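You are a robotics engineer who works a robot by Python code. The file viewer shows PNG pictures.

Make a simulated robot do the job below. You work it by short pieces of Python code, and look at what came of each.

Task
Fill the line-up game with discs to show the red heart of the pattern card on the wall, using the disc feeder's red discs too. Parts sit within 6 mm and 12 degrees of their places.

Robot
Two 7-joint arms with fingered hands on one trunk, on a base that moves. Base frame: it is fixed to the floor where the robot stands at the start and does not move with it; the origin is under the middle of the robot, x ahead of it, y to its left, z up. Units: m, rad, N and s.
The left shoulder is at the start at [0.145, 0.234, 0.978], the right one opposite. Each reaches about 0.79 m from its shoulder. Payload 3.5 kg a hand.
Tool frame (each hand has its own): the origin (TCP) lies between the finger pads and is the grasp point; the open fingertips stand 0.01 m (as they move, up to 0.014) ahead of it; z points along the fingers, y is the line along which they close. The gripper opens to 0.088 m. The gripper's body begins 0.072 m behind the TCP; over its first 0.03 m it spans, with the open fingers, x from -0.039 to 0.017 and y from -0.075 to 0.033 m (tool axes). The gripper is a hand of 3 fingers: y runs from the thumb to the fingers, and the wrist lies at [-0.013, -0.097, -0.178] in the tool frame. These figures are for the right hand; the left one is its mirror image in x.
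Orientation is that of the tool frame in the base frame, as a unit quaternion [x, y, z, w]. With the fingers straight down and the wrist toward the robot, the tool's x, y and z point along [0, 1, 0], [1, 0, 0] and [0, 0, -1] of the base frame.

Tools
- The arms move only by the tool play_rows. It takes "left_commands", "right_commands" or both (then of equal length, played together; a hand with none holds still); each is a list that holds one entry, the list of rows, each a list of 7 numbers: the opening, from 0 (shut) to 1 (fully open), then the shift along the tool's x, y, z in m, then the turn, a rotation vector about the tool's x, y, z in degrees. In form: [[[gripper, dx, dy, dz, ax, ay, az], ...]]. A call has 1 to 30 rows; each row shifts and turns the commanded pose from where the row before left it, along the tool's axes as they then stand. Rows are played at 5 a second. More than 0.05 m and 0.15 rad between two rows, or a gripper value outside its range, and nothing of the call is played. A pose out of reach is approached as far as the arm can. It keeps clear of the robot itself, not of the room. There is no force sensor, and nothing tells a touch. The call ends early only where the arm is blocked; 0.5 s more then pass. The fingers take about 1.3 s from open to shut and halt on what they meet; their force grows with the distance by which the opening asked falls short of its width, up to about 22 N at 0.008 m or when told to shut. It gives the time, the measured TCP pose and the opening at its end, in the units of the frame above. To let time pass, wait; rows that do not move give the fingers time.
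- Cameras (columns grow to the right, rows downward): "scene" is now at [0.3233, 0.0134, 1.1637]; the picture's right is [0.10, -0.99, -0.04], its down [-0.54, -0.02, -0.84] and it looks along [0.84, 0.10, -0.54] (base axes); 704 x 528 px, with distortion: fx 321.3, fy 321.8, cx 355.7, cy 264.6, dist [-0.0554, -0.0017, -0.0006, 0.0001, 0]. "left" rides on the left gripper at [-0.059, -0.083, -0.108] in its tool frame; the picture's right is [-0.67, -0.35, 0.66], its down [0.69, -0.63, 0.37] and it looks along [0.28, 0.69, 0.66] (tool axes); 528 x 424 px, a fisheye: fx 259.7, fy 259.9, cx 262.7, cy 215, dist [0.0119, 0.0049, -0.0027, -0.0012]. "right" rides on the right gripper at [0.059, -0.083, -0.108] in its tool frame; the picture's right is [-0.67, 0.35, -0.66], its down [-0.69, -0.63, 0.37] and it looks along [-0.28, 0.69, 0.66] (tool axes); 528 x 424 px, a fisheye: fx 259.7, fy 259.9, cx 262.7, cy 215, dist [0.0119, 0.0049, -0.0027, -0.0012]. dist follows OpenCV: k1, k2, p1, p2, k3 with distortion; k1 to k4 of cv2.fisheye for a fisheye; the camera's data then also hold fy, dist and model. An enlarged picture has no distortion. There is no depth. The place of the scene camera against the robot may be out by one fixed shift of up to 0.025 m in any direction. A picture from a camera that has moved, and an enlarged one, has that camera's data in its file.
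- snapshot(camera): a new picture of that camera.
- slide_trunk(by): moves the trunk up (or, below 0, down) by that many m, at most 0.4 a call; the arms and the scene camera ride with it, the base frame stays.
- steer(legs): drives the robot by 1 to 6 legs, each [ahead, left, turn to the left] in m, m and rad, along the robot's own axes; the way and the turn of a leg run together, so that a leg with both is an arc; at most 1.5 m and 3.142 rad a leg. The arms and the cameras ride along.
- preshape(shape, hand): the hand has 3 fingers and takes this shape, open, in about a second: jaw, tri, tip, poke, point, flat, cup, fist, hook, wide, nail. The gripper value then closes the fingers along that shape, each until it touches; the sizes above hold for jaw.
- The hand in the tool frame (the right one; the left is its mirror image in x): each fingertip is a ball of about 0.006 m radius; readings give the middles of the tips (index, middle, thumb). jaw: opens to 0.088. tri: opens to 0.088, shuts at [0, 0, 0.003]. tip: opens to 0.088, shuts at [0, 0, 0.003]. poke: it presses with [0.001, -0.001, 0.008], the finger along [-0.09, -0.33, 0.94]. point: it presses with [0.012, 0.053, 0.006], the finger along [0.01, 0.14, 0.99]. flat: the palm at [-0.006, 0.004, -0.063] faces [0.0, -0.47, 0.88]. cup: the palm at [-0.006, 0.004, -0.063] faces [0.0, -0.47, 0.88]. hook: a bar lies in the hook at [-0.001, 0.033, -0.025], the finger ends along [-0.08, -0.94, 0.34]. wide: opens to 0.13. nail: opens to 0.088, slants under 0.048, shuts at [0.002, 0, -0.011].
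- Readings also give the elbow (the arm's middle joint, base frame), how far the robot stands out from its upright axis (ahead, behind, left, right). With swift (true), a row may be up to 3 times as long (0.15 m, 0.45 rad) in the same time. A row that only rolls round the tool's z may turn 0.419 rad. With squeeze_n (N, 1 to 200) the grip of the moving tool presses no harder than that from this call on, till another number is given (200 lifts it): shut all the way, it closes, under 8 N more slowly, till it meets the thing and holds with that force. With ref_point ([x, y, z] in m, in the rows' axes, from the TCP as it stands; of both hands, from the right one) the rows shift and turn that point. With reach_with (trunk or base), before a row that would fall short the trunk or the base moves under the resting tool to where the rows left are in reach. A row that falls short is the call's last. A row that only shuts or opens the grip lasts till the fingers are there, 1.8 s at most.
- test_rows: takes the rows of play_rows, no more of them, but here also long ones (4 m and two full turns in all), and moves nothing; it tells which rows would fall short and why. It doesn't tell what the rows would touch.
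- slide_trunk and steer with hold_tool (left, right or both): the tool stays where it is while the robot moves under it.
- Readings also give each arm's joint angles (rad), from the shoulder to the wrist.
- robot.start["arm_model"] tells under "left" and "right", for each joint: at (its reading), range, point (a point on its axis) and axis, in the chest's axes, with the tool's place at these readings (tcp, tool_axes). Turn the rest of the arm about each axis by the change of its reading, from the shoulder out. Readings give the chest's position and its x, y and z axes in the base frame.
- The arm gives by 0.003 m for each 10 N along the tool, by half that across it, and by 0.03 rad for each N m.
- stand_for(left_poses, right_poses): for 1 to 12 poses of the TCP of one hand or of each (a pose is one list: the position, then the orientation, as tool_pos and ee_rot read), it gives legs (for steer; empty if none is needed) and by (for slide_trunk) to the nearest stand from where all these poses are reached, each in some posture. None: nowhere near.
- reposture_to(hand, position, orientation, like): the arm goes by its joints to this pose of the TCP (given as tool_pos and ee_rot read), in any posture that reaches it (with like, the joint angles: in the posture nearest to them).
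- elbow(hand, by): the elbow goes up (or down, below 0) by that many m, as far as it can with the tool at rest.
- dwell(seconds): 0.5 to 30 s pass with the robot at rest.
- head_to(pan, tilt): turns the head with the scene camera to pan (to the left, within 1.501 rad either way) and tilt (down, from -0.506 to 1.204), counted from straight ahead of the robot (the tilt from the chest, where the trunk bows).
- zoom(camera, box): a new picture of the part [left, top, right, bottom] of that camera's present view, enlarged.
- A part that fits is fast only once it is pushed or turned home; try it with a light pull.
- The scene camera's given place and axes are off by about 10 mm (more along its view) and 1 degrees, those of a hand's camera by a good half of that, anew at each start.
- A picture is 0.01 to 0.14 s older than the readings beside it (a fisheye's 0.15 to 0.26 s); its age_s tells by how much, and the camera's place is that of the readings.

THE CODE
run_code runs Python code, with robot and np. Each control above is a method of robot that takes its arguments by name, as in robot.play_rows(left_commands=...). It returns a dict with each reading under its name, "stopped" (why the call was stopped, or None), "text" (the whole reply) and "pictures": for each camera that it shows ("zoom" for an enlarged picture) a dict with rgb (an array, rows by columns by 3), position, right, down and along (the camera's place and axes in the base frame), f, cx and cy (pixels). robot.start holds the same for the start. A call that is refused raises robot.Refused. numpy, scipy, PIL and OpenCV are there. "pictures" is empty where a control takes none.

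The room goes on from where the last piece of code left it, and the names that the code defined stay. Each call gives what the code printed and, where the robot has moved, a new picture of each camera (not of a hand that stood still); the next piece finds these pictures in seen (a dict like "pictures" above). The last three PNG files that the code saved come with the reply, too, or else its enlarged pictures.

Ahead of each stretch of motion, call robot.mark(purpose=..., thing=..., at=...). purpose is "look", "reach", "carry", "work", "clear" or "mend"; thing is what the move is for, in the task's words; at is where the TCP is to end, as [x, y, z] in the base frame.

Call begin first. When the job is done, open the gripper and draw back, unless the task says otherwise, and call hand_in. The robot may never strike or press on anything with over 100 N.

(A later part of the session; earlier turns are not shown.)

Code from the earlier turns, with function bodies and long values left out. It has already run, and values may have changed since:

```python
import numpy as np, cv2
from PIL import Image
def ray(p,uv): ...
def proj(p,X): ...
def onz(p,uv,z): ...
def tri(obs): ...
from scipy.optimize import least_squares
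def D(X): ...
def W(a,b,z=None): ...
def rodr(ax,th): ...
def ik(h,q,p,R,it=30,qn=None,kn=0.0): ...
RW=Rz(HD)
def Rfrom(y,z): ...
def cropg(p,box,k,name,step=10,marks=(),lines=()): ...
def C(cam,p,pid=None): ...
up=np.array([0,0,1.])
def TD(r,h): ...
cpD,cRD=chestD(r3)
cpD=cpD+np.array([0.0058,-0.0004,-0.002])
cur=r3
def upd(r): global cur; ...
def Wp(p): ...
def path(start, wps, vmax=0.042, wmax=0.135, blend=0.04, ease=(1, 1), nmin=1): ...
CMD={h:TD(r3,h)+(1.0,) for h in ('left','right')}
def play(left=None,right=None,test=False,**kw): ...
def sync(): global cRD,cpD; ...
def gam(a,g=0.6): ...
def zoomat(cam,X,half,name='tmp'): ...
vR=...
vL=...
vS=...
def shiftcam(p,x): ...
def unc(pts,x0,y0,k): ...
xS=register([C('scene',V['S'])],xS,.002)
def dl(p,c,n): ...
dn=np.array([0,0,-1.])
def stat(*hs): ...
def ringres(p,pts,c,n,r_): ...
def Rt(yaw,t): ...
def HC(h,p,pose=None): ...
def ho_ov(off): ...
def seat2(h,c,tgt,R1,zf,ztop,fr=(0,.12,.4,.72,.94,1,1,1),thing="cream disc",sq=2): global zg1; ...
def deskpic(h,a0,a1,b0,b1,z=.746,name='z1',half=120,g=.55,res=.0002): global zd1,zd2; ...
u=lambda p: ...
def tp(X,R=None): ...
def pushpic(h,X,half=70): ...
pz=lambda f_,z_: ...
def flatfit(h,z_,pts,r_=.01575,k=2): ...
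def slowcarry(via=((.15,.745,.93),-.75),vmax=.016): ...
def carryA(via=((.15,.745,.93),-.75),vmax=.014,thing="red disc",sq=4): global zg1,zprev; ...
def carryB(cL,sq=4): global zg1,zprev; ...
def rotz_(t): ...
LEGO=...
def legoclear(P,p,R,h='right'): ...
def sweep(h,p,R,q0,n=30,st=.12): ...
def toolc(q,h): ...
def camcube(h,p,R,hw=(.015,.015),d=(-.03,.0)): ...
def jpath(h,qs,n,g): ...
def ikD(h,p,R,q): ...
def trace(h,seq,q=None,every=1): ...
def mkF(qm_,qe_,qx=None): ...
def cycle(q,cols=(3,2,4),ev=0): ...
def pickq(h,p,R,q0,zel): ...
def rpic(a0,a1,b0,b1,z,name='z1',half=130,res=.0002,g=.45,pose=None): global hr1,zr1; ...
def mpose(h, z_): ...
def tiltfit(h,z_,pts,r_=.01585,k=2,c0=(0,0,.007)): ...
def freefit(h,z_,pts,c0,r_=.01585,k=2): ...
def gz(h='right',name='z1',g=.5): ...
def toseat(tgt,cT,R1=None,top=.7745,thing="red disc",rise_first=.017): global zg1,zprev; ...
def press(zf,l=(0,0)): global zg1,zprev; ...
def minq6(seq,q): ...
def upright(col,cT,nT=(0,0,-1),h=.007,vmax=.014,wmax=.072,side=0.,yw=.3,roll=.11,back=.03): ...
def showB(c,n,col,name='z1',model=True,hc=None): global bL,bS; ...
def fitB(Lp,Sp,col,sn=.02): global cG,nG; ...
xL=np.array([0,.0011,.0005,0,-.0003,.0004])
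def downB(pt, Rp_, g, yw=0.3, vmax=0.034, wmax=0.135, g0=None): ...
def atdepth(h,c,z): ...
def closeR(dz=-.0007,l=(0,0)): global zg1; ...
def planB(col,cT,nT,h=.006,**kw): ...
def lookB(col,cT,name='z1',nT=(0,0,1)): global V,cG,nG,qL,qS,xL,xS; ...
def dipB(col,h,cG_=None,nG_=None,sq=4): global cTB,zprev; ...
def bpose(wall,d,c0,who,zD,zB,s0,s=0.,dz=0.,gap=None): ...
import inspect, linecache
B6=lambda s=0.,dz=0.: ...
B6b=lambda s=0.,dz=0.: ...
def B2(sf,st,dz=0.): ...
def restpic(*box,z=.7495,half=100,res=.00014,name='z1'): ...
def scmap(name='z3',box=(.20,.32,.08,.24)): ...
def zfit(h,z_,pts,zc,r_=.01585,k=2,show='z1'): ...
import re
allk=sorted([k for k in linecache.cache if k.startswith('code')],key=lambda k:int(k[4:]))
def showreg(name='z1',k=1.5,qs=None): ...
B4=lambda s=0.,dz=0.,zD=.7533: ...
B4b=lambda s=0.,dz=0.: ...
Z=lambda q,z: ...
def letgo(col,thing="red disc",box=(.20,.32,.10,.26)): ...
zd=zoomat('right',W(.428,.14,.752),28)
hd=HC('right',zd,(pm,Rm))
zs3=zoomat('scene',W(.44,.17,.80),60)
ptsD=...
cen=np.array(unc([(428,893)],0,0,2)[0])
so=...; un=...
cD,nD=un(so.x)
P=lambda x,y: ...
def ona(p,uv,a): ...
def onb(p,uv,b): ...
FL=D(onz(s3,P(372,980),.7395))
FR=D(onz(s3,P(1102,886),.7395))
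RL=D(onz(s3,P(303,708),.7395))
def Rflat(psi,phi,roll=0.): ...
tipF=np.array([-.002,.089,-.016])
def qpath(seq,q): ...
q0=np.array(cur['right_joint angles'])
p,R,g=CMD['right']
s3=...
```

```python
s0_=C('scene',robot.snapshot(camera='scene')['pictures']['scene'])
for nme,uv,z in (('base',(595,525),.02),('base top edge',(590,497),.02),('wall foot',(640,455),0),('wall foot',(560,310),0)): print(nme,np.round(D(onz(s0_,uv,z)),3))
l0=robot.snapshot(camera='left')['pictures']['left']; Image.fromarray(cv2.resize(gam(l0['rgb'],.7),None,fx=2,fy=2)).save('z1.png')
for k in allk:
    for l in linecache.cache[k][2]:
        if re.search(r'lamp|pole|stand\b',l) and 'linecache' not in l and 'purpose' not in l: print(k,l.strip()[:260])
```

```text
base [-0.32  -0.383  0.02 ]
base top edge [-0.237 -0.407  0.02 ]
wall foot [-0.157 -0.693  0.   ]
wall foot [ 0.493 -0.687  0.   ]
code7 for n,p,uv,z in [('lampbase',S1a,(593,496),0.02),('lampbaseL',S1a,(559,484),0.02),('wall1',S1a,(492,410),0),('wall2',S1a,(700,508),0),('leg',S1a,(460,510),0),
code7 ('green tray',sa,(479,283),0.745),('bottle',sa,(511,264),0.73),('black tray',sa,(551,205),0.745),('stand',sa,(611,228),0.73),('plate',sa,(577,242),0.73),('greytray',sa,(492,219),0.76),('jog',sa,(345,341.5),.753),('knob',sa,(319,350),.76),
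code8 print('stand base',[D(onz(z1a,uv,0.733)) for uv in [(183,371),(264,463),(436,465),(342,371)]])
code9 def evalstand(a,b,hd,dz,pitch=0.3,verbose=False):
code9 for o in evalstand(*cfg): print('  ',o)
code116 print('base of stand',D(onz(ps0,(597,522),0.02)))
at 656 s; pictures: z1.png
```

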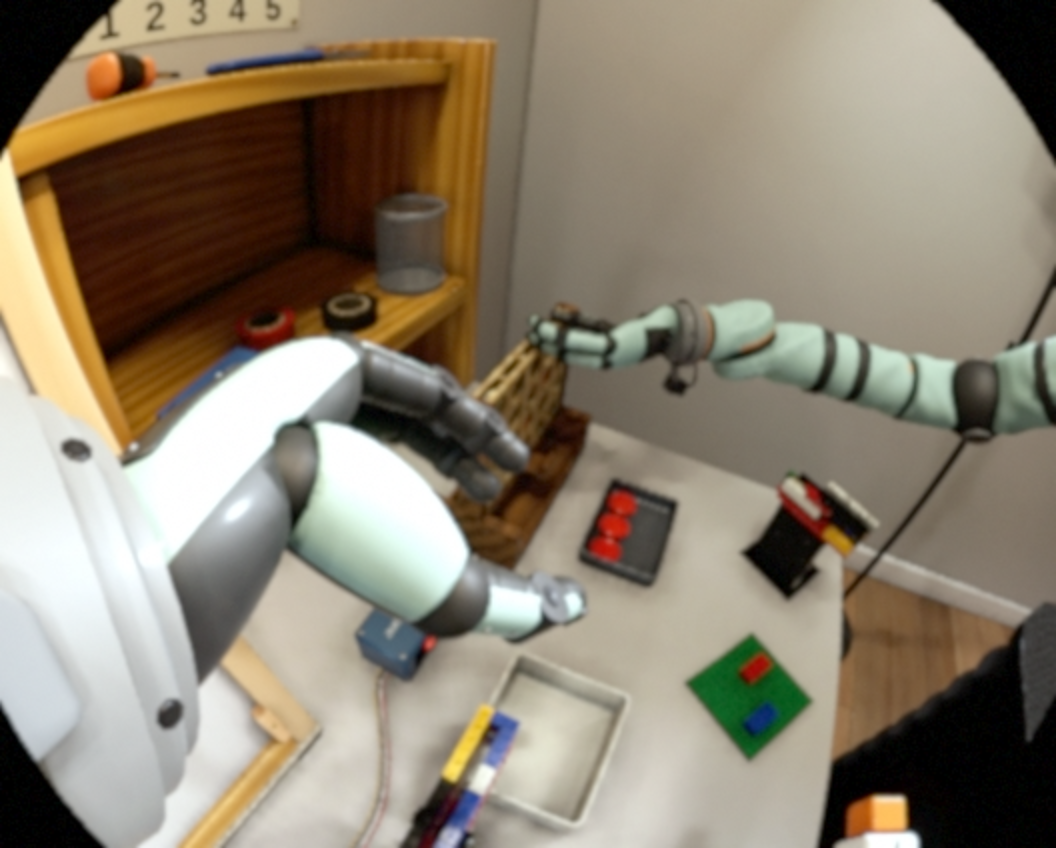

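```python
PSI=.25; sync(); q0=np.array(cur['right_joint angles']); p,R,g=CMD['right']
Rf=Rflat(PSI,.5); th=np.array([.358,.122,.835]); ph=th-Rf@tipF; print(ph)
seq=path(CMD['right'],[(p+np.array([-.03,0,.004]),R,g),(ph+np.array([0,-.01,.035]),Rf,.7),(ph,Rf,.8)],vmax=.03,wmax=.13,blend=.02)
seq=[(p_,R_,.46 if i<3 else 1.) for i,(p_,R_,_) in enumerate(seq)]
q1=trace('right',seq,q0,3)
# nearest approach of the fingertips (open jaw) to the game's front face
print(max(max((p_+R_@np.array([0,y,.009]))[0] for y in (.057,-.057)) for p_,R_,g_ in seq[3:]), [round(max((p_+R_@np.array([0,y,.009]))[0] for y in (.057,-.057)),3) for p_,R_,g_ in seq])
o=play(right=seq,test=True)
```

```text
[0.2711 0.1019 0.8198]
0 [0.38  0.143 0.935] z [ 1.   -0.02 -0.01] y [0.02 0.99 0.12] [ 0.37  0.62 -0.24  1.41 -0.88  0.54 -0.19] elb [-0.08  0.02  0.96] lego 0.059 bot 0.356
3 [0.347 0.136 0.926] z [ 0.97 -0.14 -0.21] y [0.19 0.95 0.23] [ 0.28  0.78 -0.37  1.66 -0.79  0.15  0.25] elb [-0.12 -0.01  0.98] lego 0.039 bot 0.341
6 [0.329 0.126 0.91 ] z [ 0.84 -0.24 -0.49] y [0.43 0.85 0.32] [ 0.4   1.04 -0.68  1.81 -0.39 -0.31  0.62] elb [-0.1  -0.06  1.04] lego 0.025 bot 0.336
9 [0.312 0.115 0.893] z [ 0.63 -0.26 -0.73] y [0.66 0.69 0.31] [ 0.53  1.17 -0.84  1.88  0.1  -0.57  0.75] elb [-0.08 -0.07  1.08] lego 0.033 bot 0.329
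12 [0.294 0.105 0.877] z [ 0.36 -0.2  -0.91] y [0.84 0.5  0.22] [ 0.66  1.23 -0.95  1.88  0.54 -0.69  0.82] elb [-0.07 -0.08  1.11] lego 0.053 bot 0.315
15 [0.277 0.095 0.86 ] z [ 0.08 -0.06 -1.  ] y [0.95 0.3  0.06] [ 0.78  1.27 -1.06  1.8   1.   -0.74  0.82] elb [-0.05 -0.08  1.13] lego 0.077 bot 0.316
18 [0.271 0.102 0.82 ] z [-0.01 -0.   -1.  ] y [ 0.97  0.25 -0.01] [ 0.77  1.19 -1.09  1.7   1.05 -0.73  0.83] elb [-0.05 -0.07  1.11] lego 0.055 bot 0.315
right 19 rows lego 0.025 margin 0.62 dq 0.19 err 0.0001 [ 0.77  1.19 -1.09  1.7   1.05 -0.73  0.83] elbow [-0.05 -0.07  1.11]
0.3661945215058697 [np.float64(0.391), np.float64(0.373), np.float64(0.368), np.float64(0.366), np.float64(0.365), np.float64(0.363), np.float64(0.361), np.float64(0.359), np.float64(0.357), np.float64(0.355), np.float64(0.352), np.float64(0.349), np.float64(0.345), np.float64(0.341), np.float64(0.337), np.float64(0.332), np.float64(0.327), np.float64(0.326), np.float64(0.326)]
TEST every row is in reach
right fingertips at the last pose, as now bent (base frame): [[1.414, -0.518, 0.816], [1.426, -0.527, 0.815], [1.385, -0.562, 0.817]]
at 659 s; pictures: scene
```

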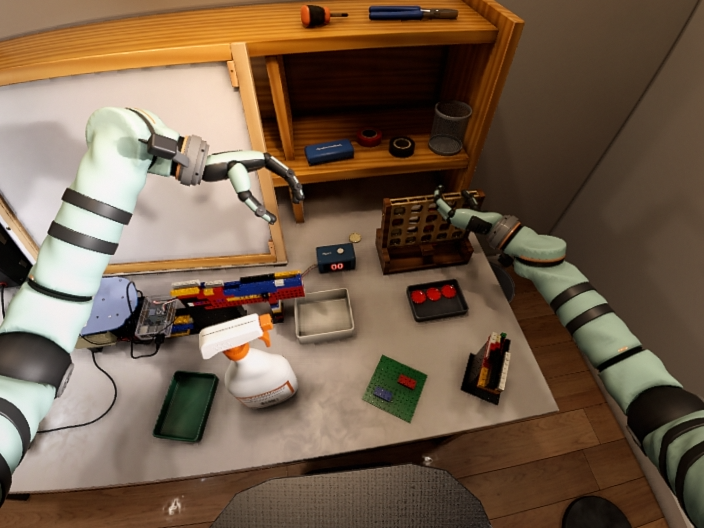

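```python
robot.mark(purpose="mend", thing="red disc that fell into the game's catch tray, to be drawn forward with flat fingers", at=Wp(np.array([.418,.139,.7575])-Rflat(PSI,.33)@tipF))
play(right=seq)
o=upd(robot.preshape(shape='flat',hand='right')); print(o['stopped'],cur['right_fingertips']); CMD['right']=(CMD['right'][0],CMD['right'][1],1.0); stat('right')
pm,Rm=TD(cur,'right'); print([np.round(pm+Rm@np.array(t),4) for t in cur['right_fingertips']])
def sidepics(X,hl=75,hs=50,hr=110,names=('z1','z2','z3')):
    global vL,vS,vR
    vL=zoomat('left',W(*X),hl); vS=zoomat('scene',W(*X),hs); vR=zoomat('right',W(*X),hr)
    for v,n,k in zip((vL,vS,vR),names,(1.9,1.7,1.9)): Image.fromarray(cv2.resize(gam(v['rgb'],.5),None,fx=k,fy=k,interpolation=cv2.INTER_CUBIC)).save(n+'.png')
sidepics((.32,.12,.83))
```

```text
right t=663.1 [0.2717 0.1006 0.8205] err [ 0.6 -1.3  0.7] open 0.0824 tips [0.0056, 0.0484, 0.002] [0.0002, -0.0497, 0.001] q [ 0.77  1.18 -1.09  1.68  1.06 -0.72  0.8 ]
None [[0.0099, 0.0796, -0.0185], [-0.0091, 0.0848, -0.0104], [0.0427, 0.0419, -0.0364]]
right t=664.0 [0.2718 0.1005 0.8207] err [ 0.7 -1.4  0.9] open 0.0807 tips [0.0099, 0.0796, -0.0185] [0.0427, 0.0419, -0.0364] q [ 0.77  1.18 -1.09  1.68  1.06 -0.72  0.8 ]
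[array([0.3464, 0.1305, 0.8383]), array([0.3562, 0.1134, 0.8302]), array([0.3018, 0.1527, 0.8565])]
at 664 s; pictures: scene, right, z1.png, z2.png, z3.png
```

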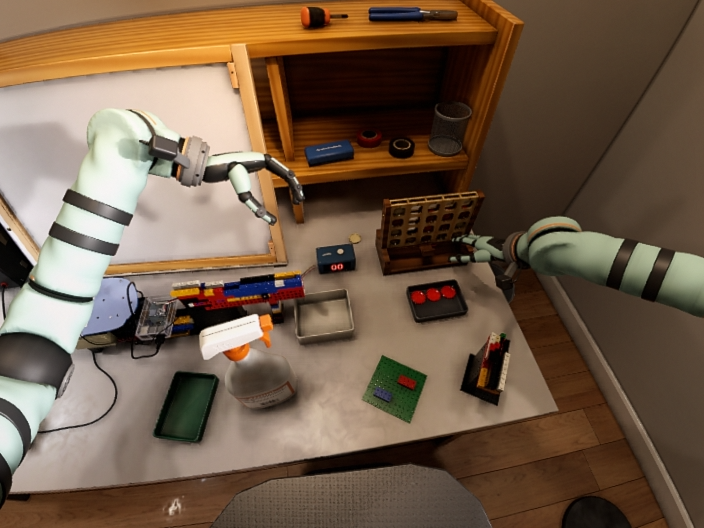

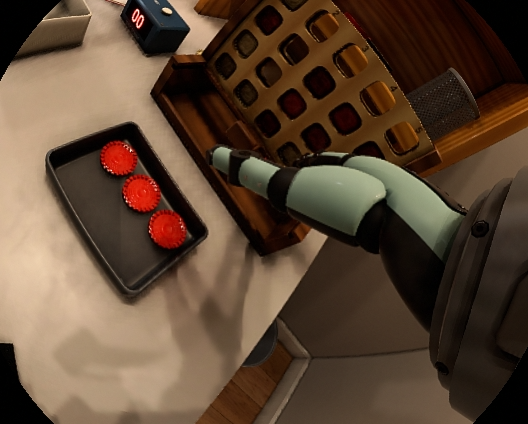

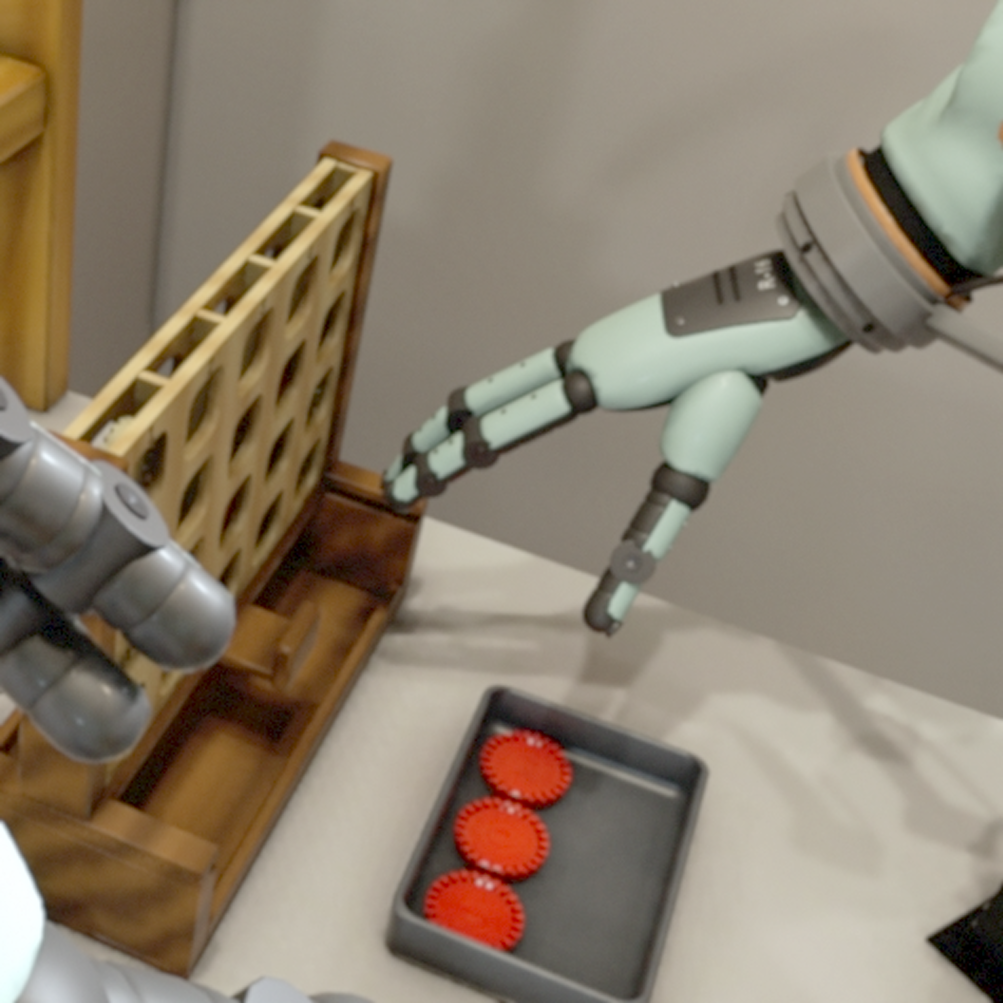

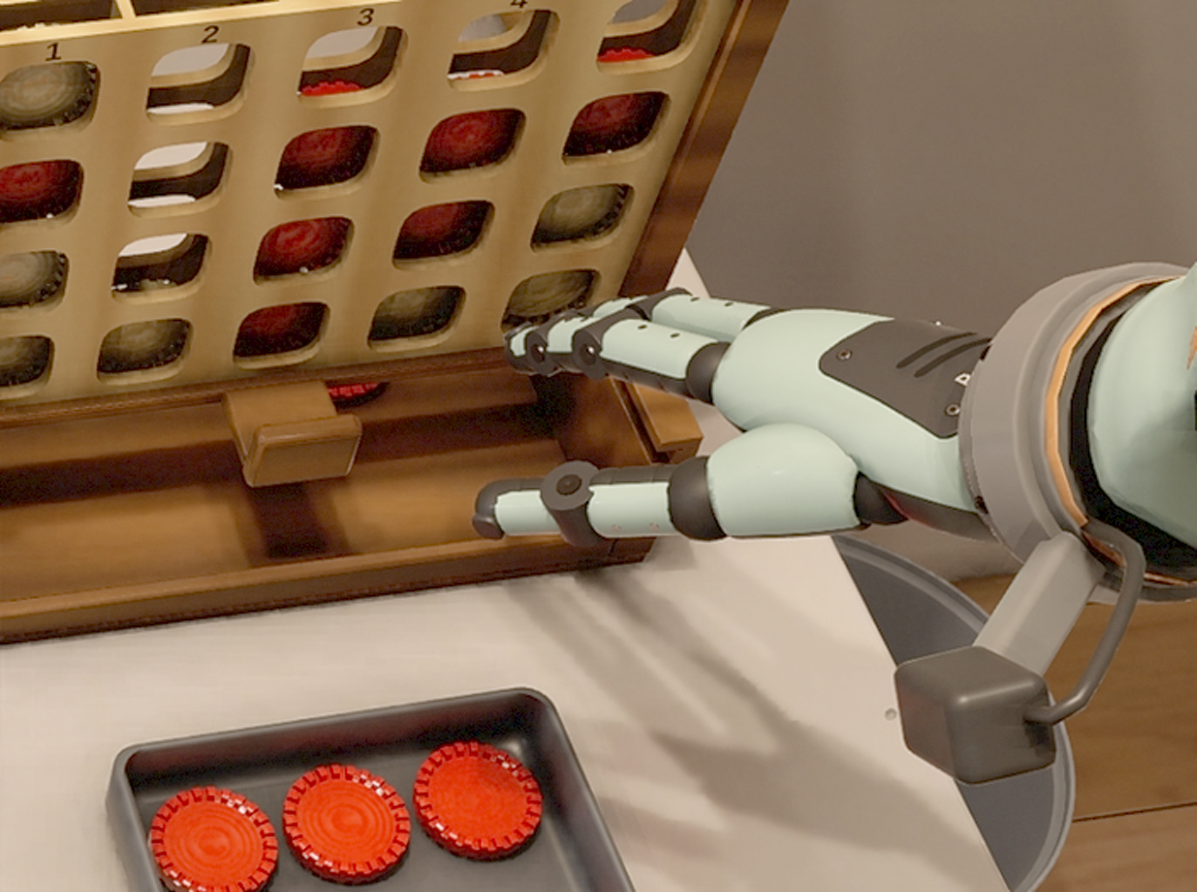

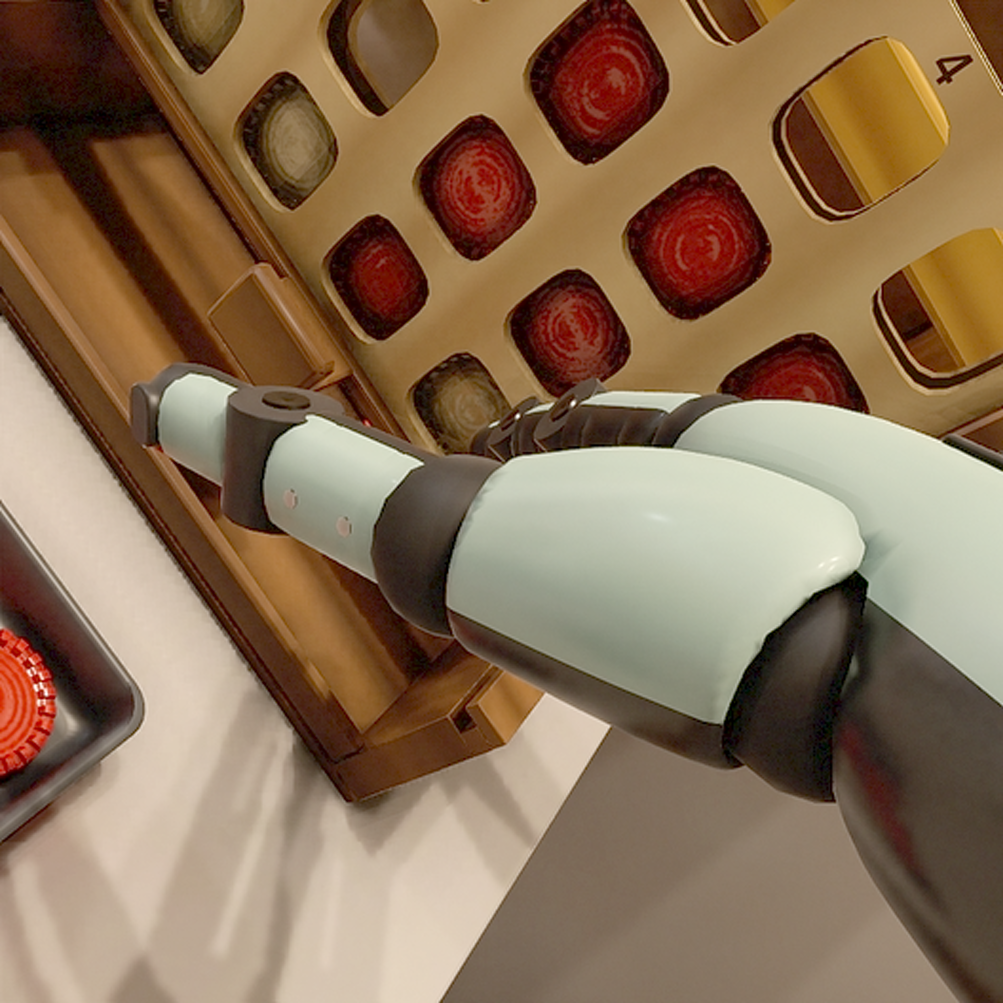

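```python
qL_=shiftcam(C('left',vL),xL); qS_=shiftcam(C('scene',vS),xS); pm,Rm=mpose('right',vR)
U=lambda p,k:((p[0]+.5)/k-.5,(p[1]+.5)/k-.5)
J={}
for nme,l_,s_ in (('i tip',(400,490),(518,348)),('i DIP',(429,476),(542,352)),('i PIP',(478,447),(594,350)),('i MCP',(580,392),(708,372)),('m PIP',(457,411),(668,308)),('m MCP',(568,360),(762,324)),('t tip',(603,614),(489,512)),('t IP',(633,564),(571,503)),('t MCP',(681,487),(692,497)),('t CMC',(745,385),(872,497))):
    X,e=tri([(qL_,U(l_,1.9)),(qS_,U(s_,1.7))]); J[nme]=Rm.T@(D(X)-pm); print(nme,np.round(D(X),4),'tool',np.round(J[nme],4),e)
```

```text
i tip [0.3441 0.1335 0.8393] tool [ 0.0138  0.0774 -0.0204] [0.0019, 0.0019]
i DIP [0.3354 0.1326 0.848 ] tool [ 0.0151  0.0687 -0.029 ] [0.0016, 0.0016]
i PIP [0.3225 0.1283 0.8628] tool [ 0.0142  0.055  -0.0436] [0.0017, 0.0017]
i MCP [0.2957 0.1175 0.8867] tool [ 0.0104  0.0261 -0.0672] [0.0001, 0.0001]
m PIP [0.3369 0.1027 0.8564] tool [-0.0142  0.0625 -0.0372] [0.002, 0.002]
m MCP [0.3045 0.1022 0.8884] tool [-0.0066  0.0308 -0.0689] [0.0013, 0.0013]
t tip [0.2706 0.1764 0.8635] tool [ 0.0739  0.017  -0.0442] [0.0111, 0.0111]
t IP [0.2668 0.1597 0.8704] tool [ 0.0586  0.009  -0.051 ] [0.0096, 0.0096]
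t MCP [0.2594 0.1365 0.8828] tool [ 0.0381 -0.0042 -0.0632] [0.0058, 0.0058]
t CMC [0.2485 0.1035 0.8987] tool [ 0.0088 -0.0232 -0.0787] [0.0001, 0.0001]
at 664 s; pictures: none, as the robot has not moved
```

```python
sidepics((.32,.12,.83)); o=upd(robot.test_rows(right_commands=[[[1,0,0,0,0,0,0]]])) if False else robot.test_rows(right_commands=[[[1,0,0,0,0,0,0]]]); print(o['text']); print([k for k in o.keys()])
```

```text
every row is in reach
right fingertips at the last pose, as now bent (base frame): [[1.444, -0.474, 0.838], [1.463, -0.481, 0.83], [1.396, -0.481, 0.856]]
['stopped', 'text', 'every row is in reach', 'right fingertips at the last pose, as now bent (base frame)', 'pictures']
at 664 s; pictures: scene, z1.png, z2.png, z3.png
```

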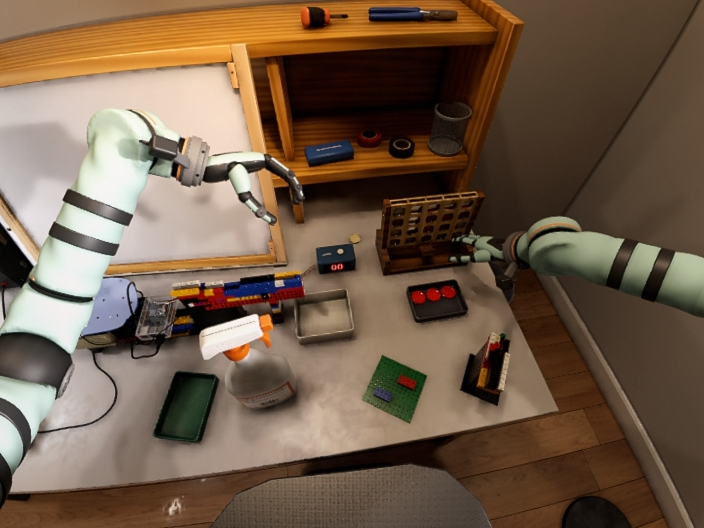

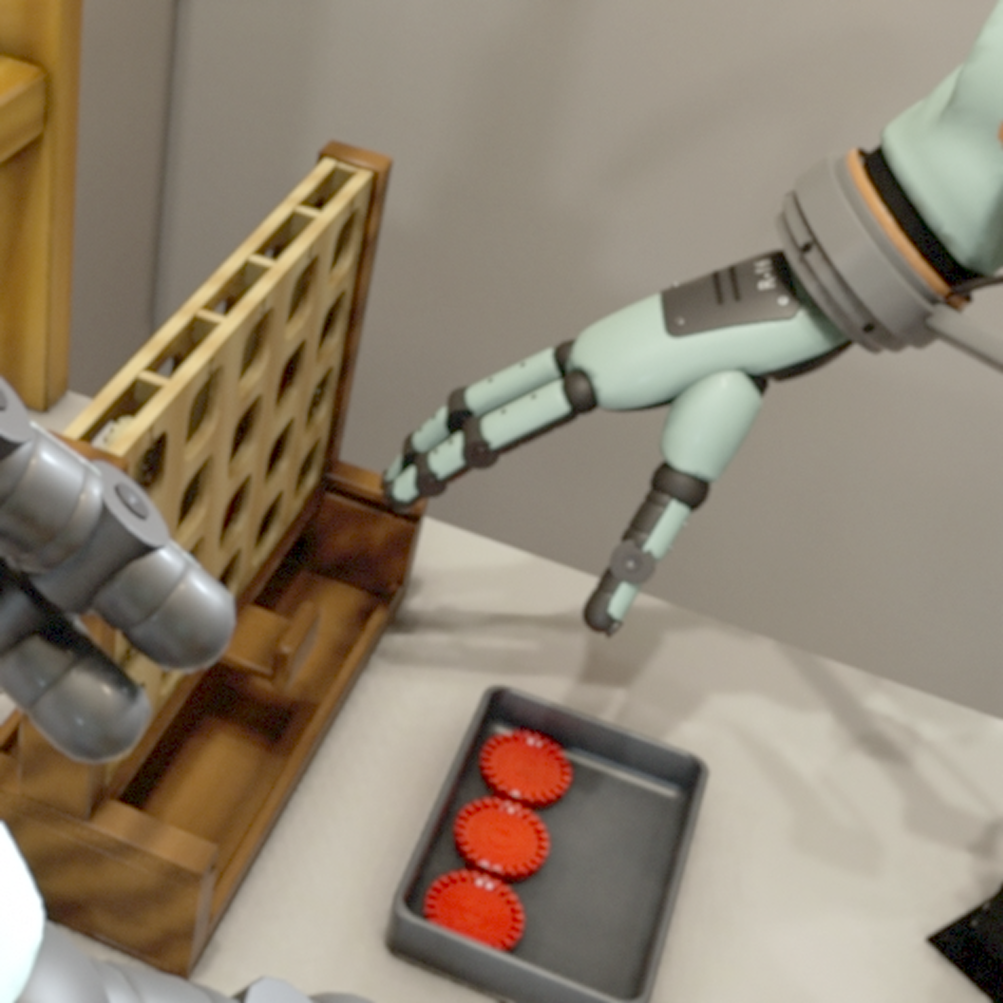

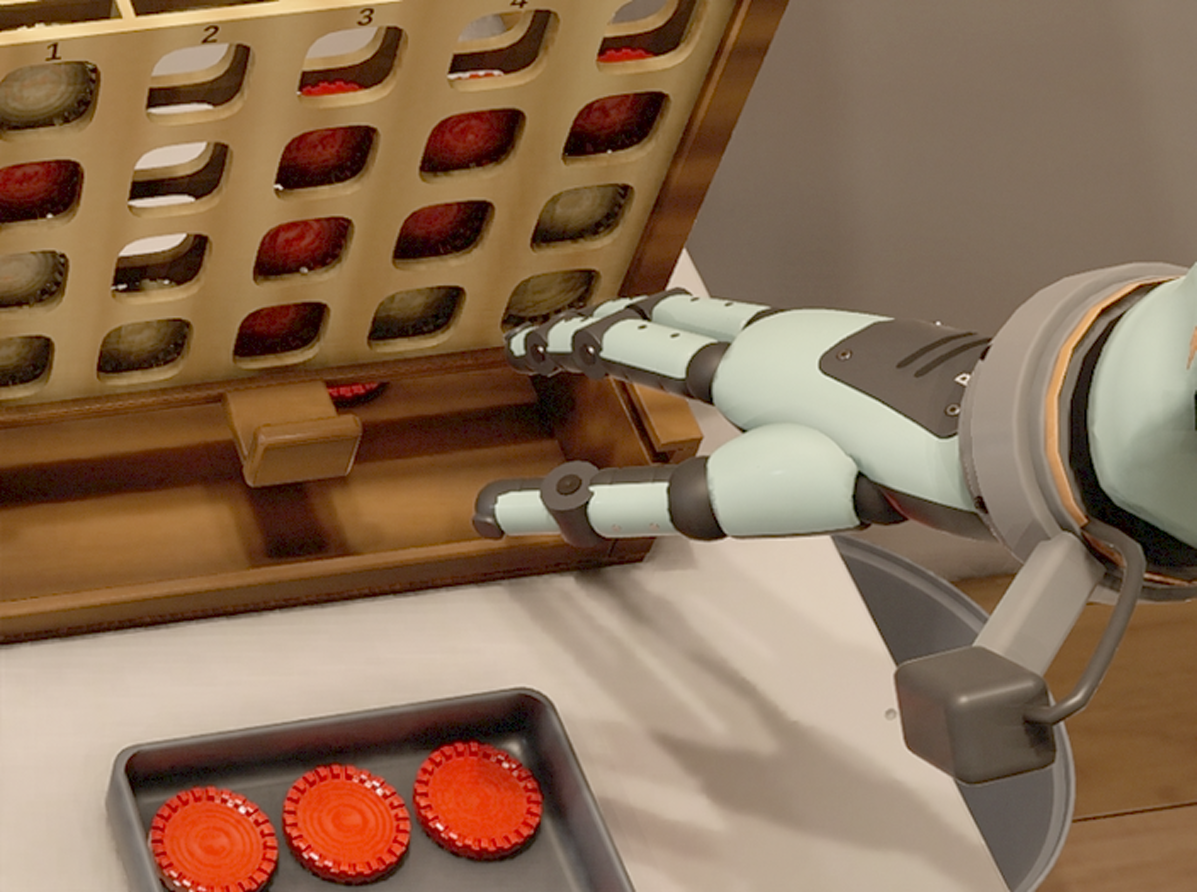

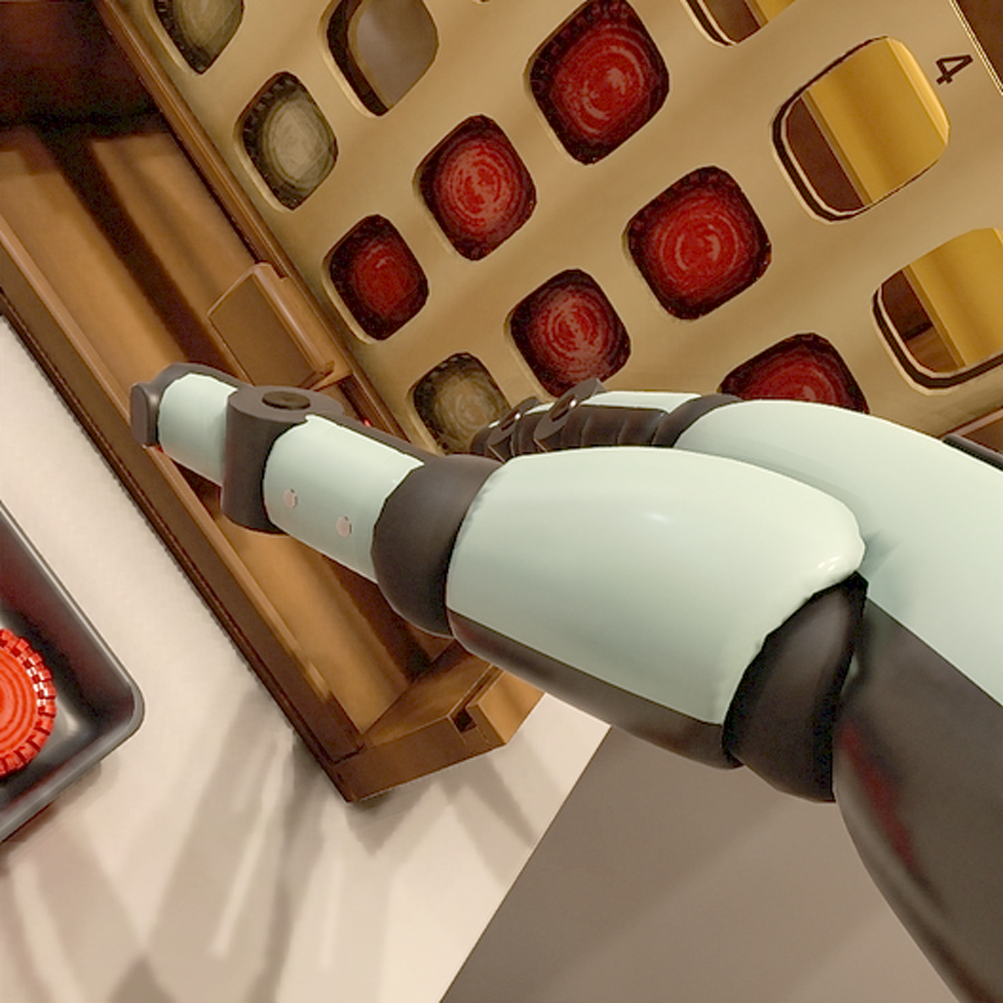

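```python
o=upd(robot.dwell(seconds=0.6)); print(cur['right_fingertips']); sidepics((.30,.12,.85),hl=95,hs=62)
```

```text
[[0.01, 0.0809, -0.0214], [-0.0089, 0.089, -0.0166], [0.0344, 0.0483, -0.0388]]
at 665 s; pictures: scene, z1.png, z2.png, z3.png
```

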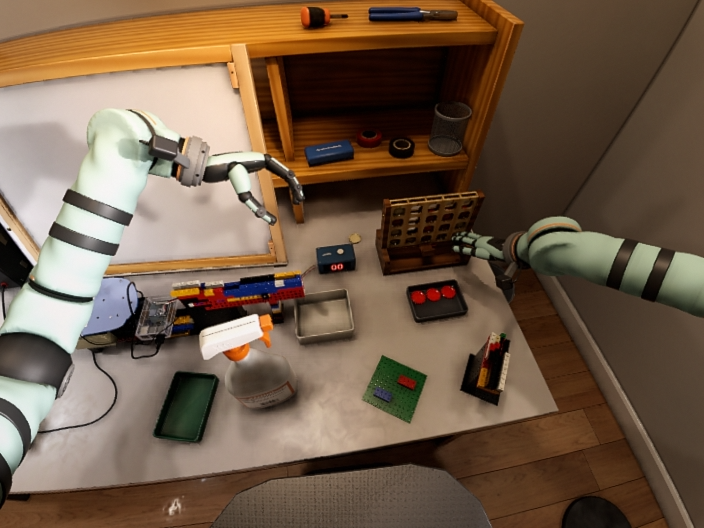

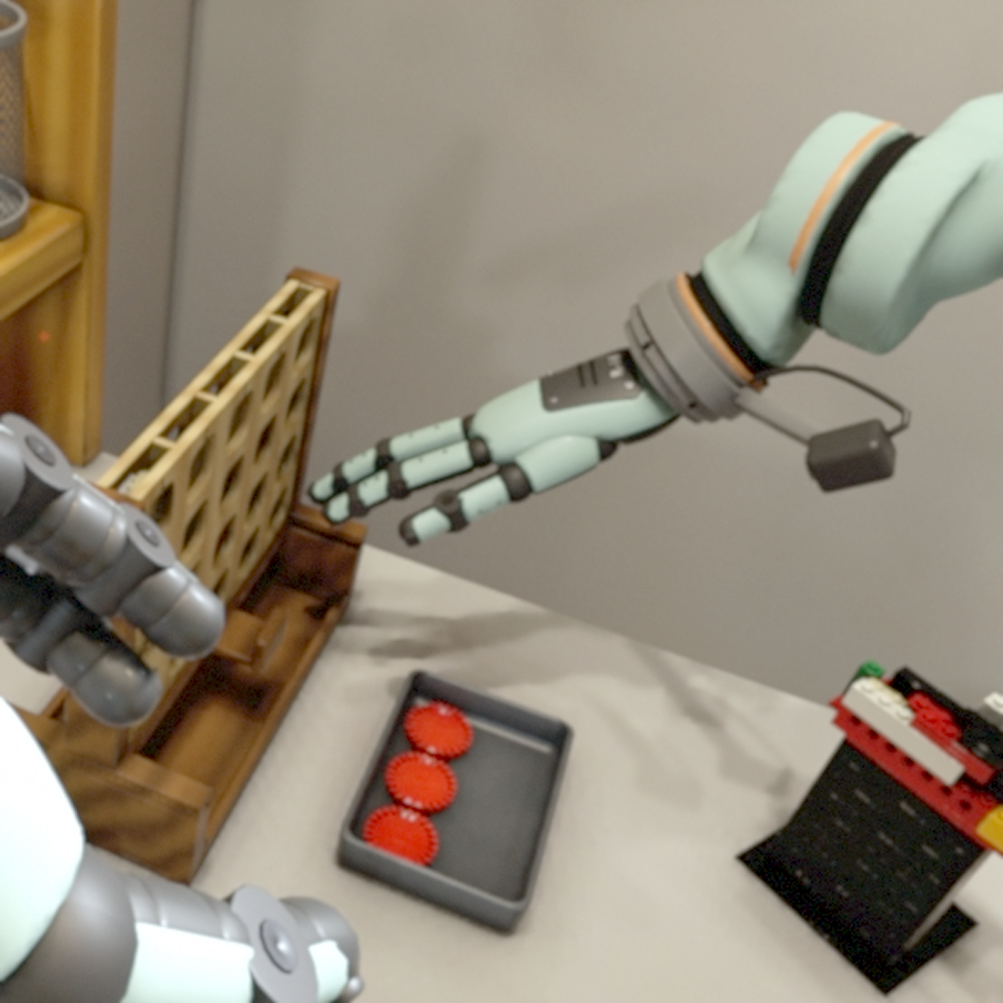

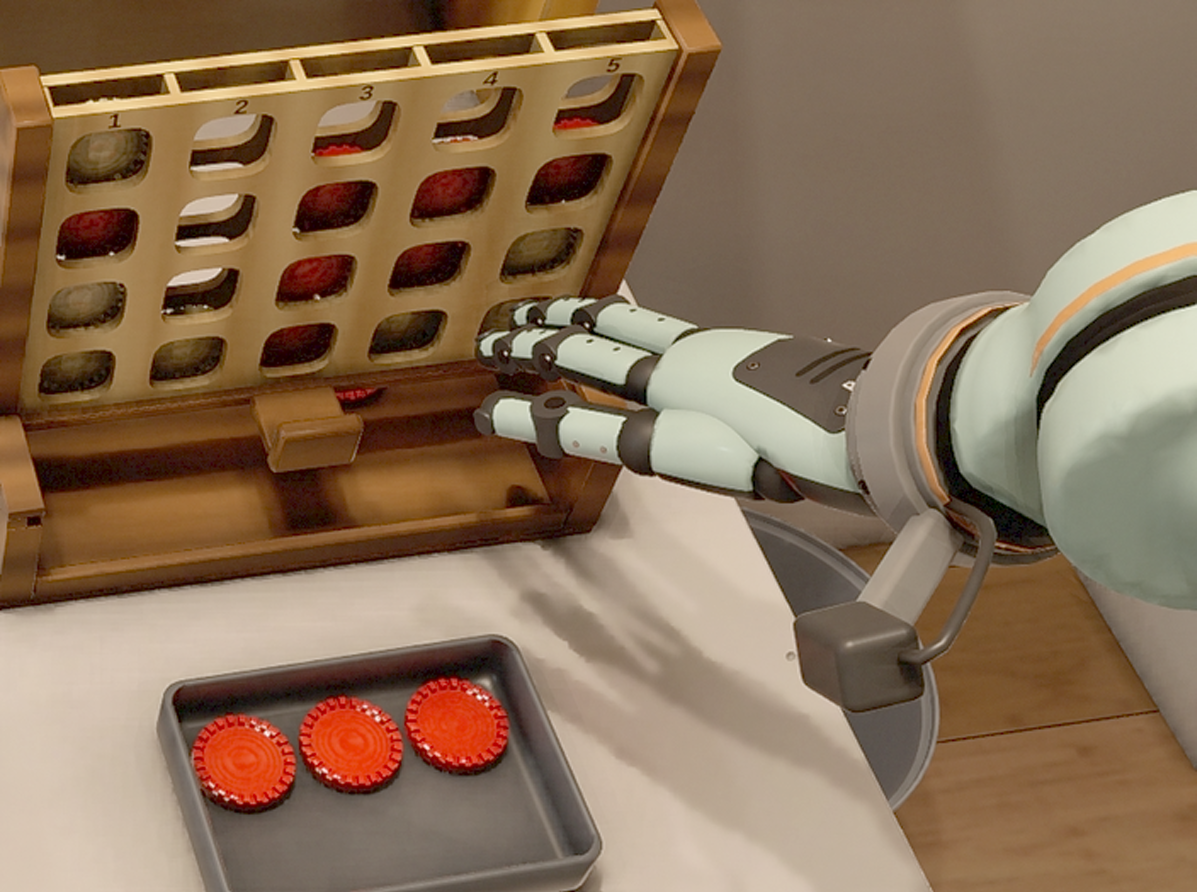

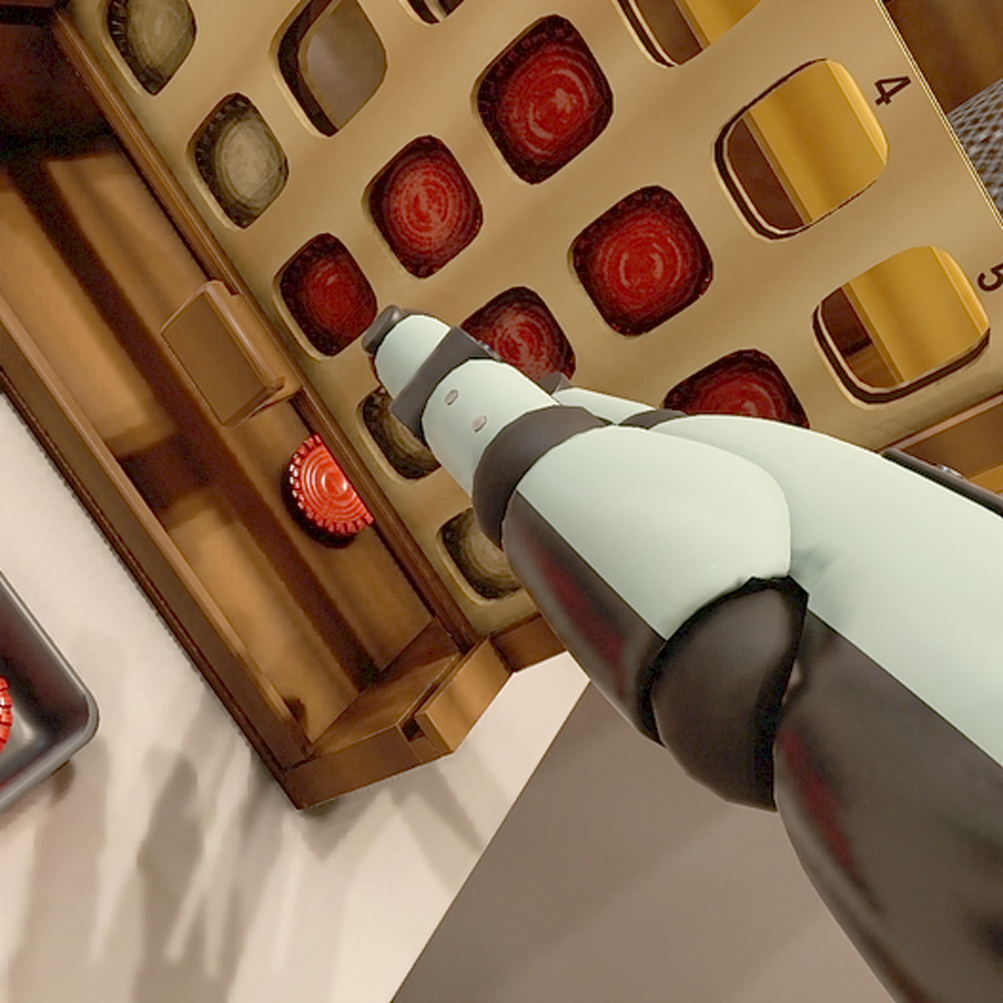

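```python
qL_=shiftcam(C('left',vL),xL); qS_=shiftcam(C('scene',vS),xS); pm,Rm=mpose('right',vR)
J={}
for nme,l_,s_ in (('i tip',(335,512),(488,351)),('i DIP',(355,502),(509,349)),('i PIP',(396,481),(550,357)),('i MCP',(476,451),(640,382)),('m DIP',(340,477),(538,316)),('m PIP',(385,455),(591,321)),('m MCP',(470,429),(692,344)),('t tip',(413,529),(489,415)),('t IP',(452,511),(551,424)),('t MCP',(514,482),(637,442)),('t CMC',(600,446),(770,476)),('cam',(852,456),(858,657)),('flange',(690,347),(925,425))):
    X,e=tri([(qL_,U(l_,1.9)),(qS_,U(s_,1.7))]); J[nme]=Rm.T@(D(X)-pm); print(nme,np.round(D(X),4),'tool',np.round(J[nme],4),e)
# disc from the right camera now
hR_=HC('right',vR,(pm,Rm)); ptsD2=[U(p_,1.9) for p_ in [(317,435),(302,444),(293,460),(289,480),(294,500),(305,519),(322,531),(340,535),(358,531),(373,522)]]
def un(x): n=RW@np.array([x[3],x[4],1.]); return W(*x[:3]),n/np.linalg.norm(n)
def fD(x):
    c,n=un(x); return np.concatenate([ringres(hd,ptsD,c+n*.0029,n,.0159)*.5,(proj(hd,c+n*.002)-cen)*.3,ringres(hR_,ptsD2,c+n*.0029,n,.0159),[(x[2]-.016*np.sqrt(1-n[2]**2)-.0029*n[2]-.7425)/.0005]])
so=least_squares(fD,[.426,.139,.75,-.35,0],x_scale=[1e-3]*3+[.05]*2); print(np.round(so.x,4),np.sqrt((so.fun**2).mean())); cD,nD=un(so.x)
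Image.fromarray(cropg(dict(rgb=gam(vR['rgb'],.5)),(100,180,280,330),5,None,lines=dl(hR_,cD,nD))).save('z1.png')
```

```text
i tip [0.3496 0.1314 0.8404] tool [ 0.0105  0.0824 -0.0215] [0.0006, 0.0006]
i DIP [0.342  0.1298 0.8489] tool [ 0.0108  0.0745 -0.0299] [0.0001, 0.0001]
i PIP [0.326  0.1267 0.8642] tool [ 0.0118  0.0581 -0.0451] [0.0009, 0.0009]
i MCP [0.2966 0.1174 0.886 ] tool [ 0.0101  0.027  -0.0665] [0.0009, 0.0009]
m DIP [0.3541 0.1162 0.849 ] tool [-0.0054  0.0827 -0.03  ] [0.0008, 0.0008]
m PIP [0.3367 0.1104 0.8648] tool [-0.0067  0.0643 -0.0457] [0.0006, 0.0006]
m MCP [0.3048 0.0998 0.8866] tool [-0.0089  0.0305 -0.0671] [0.001, 0.001]
t tip [0.3103 0.1498 0.8601] tool [ 0.0382  0.0487 -0.041 ] [0.0002, 0.0002]
t IP [0.298  0.138  0.8678] tool [ 0.0299  0.0338 -0.0485] [0.0004, 0.0004]
t MCP [0.2774 0.1252 0.883 ] tool [ 0.0226  0.0104 -0.0634] [0.0002, 0.0002]
t CMC [0.2491 0.1052 0.9002] tool [ 0.0104 -0.0222 -0.0802] [0.0001, 0.0001]
cam [0.1663 0.137  0.9465] tool [ 0.0619 -0.0946 -0.126 ] [0.0007, 0.0007]
flange [0.2286 0.0909 0.9461] tool [ 0.0016 -0.0461 -0.1258] [0.0015, 0.0015]
[ 0.4231  0.1386  0.7511 -0.3947  0.0294] 1.4743498008937523
at 665 s; pictures: z1.png
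```

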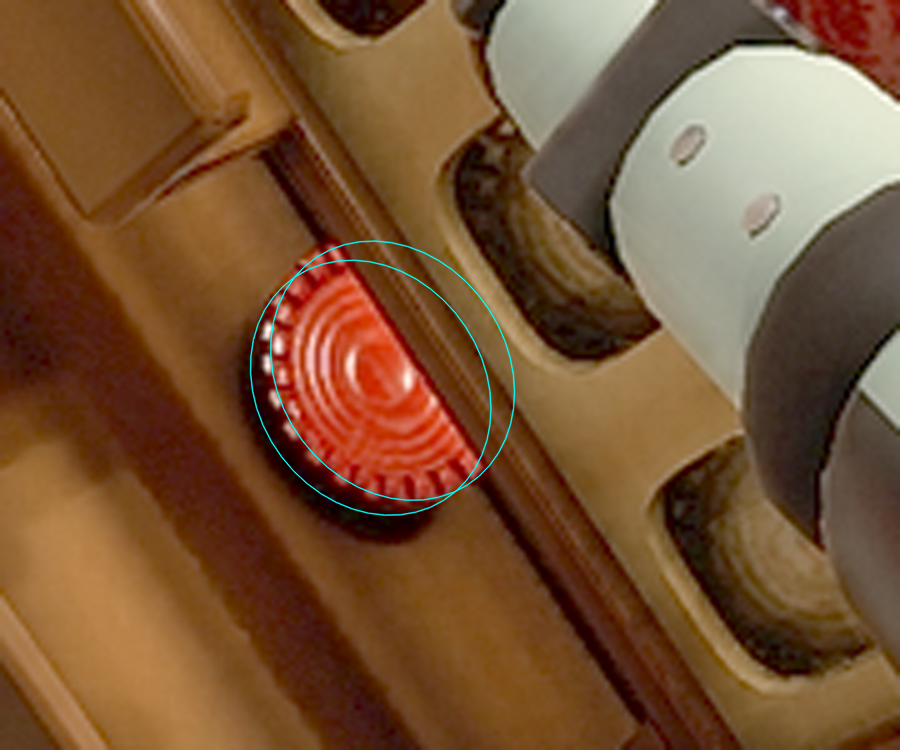

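```python
A_=np.array
tipM=A_([-.0089,.089,-.0166])
def chain(pts,rs,n=6):
    P_=[];R_=[]
    for a,b,r0,r1 in zip(pts[:-1],pts[1:],rs[:-1],rs[1:]):
        for t in np.linspace(0,1,n): P_.append(A_(a)*(1-t)+A_(b)*t); R_.append(r0*(1-t)+r1*t)
    return A_(P_),A_(R_)
FL_=[chain([tipM,(-.0089,.0815,-.027),(-.0089,.0635,-.0435),(-.0089,.0305,-.067),(-.014,-.045,-.11)],[.0063,.0078,.0088,.011,.022]),
     chain([(.01,.0809,-.0214),(.0105,.0735,-.029),(.0105,.057,-.044),(.0101,.027,-.0665),(0,-.045,-.11)],[.0063,.0078,.0088,.011,.022]),
     chain([(.0344,.0483,-.0388),(.029,.0338,-.0485),(.0226,.0104,-.0634),(.0104,-.0222,-.08)],[.007,.0095,.012,.014]),
     chain([(-.011,-.052,-.122),(-.013,-.097,-.178)],[.04,.05]),chain([(.0619,-.0946,-.126),(.01,-.06,-.125)],[.023,.012])]
HP=np.concatenate([c[0] for c in FL_]); HR=np.concatenate([c[1] for c in FL_]); HN=sum([[n]*len(c[0]) for n,c in zip(('middle','index','thumb','wrist','cam'),FL_)],[])
BOX={'desk':((-.1,0,.7),(.7,1.4,.7395)),'lip':((.345,.0815,.74),(.349,.268,.754)),'rlip':((.4405,.0815,.74),(.4445,.268,.754)),'cheekR':((.345,.0705,.74),(.4445,.0815,.7925)),'cheekL':((.345,.268,.74),(.4445,.279,.7925)),
     'slider':((.381,.07,.785),(.41,.28,.791)),'frame':((.387,.07,.791),(.404,.28,.922)),'postR':((.382,.0705,.79),(.408,.082,.927)),'postL':((.382,.267,.79),(.408,.279,.927)),'stem':((.354,.161,.785),(.381,.189,.791)),'tab':((.353,.161,.785),(.358,.189,.803)),'btray':((.213,.121,.74),(.297,.238,.7595)),'counter':((.377,.35,.74),(.42,.427,.78))}
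def boxd(X,lo,hi):
    d=np.maximum(A_(lo)-X,X-A_(hi)); return np.linalg.norm(np.maximum(d,0),axis=1)+np.minimum(d.max(1),0)
def clr(p,R,P_=None,R_=None,N_=None,skip=('desk',),show=False):
    P_,R_,N_=(HP,HR,HN) if P_ is None else (P_,R_,N_); X=p+P_@R.T; out={}
    for k,(lo,hi) in BOX.items():
        d=boxd(X,lo,hi)-R_
        if k in skip: d=np.where(R_>.0075,d,9)
        out[k]=(d.min(),N_[d.argmin()])
    for c,d_,r in LEGO:
        t=np.clip(((X-c)@(d_-c))/((d_-c)@(d_-c)),0,1); d=np.linalg.norm(X-(c+t[:,None]*(d_-c)),axis=1)-r-R_; out['lego']=min(out.get('lego',(9,'')),(d.min(),N_[d.argmin()]))
    if show: print('   ',', '.join('%s %.1f(%s)'%(k,v[0]*1e3,v[1]) for k,v in sorted(out.items(),key=lambda t:t[1][0])[:5]))
    return min(v[0] for v in out.values())
def Rfl(psi,phi,roll=0.):
    f=A_([np.cos(phi)*np.cos(psi),np.cos(phi)*np.sin(psi),-np.sin(phi)]); n=dn-f*(f@dn); n/=np.linalg.norm(n); n=rodr(f,roll)@n
    return Rfrom(.758*f-.653*n,.653*f+.758*n)
def FP(X,psi,phi,roll=0.): R=Rfl(psi,phi,roll); return A_(X)-R@tipM,R,1.0
for X in ((.4173,.1386,.7585),(.40,.14,.7545),(.385,.15,.7545),(.372,.165,.7545),(.364,.18,.7545)):
    best=sorted([(clr(*FP(X,ps,ph,ro)[:2]),ps,ph,ro) for ps in (0,.1,.2,.3) for ph in np.arange(.25,.95,.05) for ro in (-.2,-.1,0,.1,.2)],reverse=True)[:3]
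    print(X,[np.round(b,3).tolist() for b in best]); clr(*FP(X,*best[0][1:])[:2],show=True)
```

```text
(0.4173, 0.1386, 0.7585) [[0.002, 0.2, 0.3, 0.2], [0.002, 0.3, 0.3, 0.2], [0.001, 0.3, 0.3, 0.1]]
    slider 2.2(middle), btray 2.3(wrist), tab 2.9(thumb), stem 3.2(thumb), frame 9.6(middle)
(0.4, 0.14, 0.7545) [[0.008, 0.3, 0.4, 0.2], [0.006, 0.3, 0.45, 0.1], [0.006, 0.3, 0.4, 0.1]]
    slider 8.1(middle), tab 8.1(thumb), stem 8.6(thumb), btray 10.2(thumb), lip 10.3(thumb)
(0.385, 0.15, 0.7545) [[0.005, 0.3, 0.45, 0.0], [0.005, 0.3, 0.5, 0.0], [0.005, 0.3, 0.45, 0.1]]
    lip 5.5(index), btray 6.0(thumb), lego 6.4(wrist), tab 7.2(index), stem 7.7(index)
(0.372, 0.165, 0.7545) [[0.004, 0.3, 0.55, 0.2], [0.003, 0.3, 0.55, 0.1], [0.002, 0.3, 0.6, 0.2]]
    lego 4.0(wrist), tab 4.0(middle), stem 4.5(middle), lip 5.3(index), desk 16.2(middle)
(0.364, 0.18, 0.7545) [[0.005, 0.0, 0.7, 0.2], [0.004, 0.0, 0.65, 0.2], [0.004, 0.1, 0.7, 0.2]]
    tab 4.5(middle), lip 4.9(middle), stem 5.1(middle), desk 17.5(middle), slider 24.1(middle)
at 665 s; pictures: none, as the robot has not moved
```

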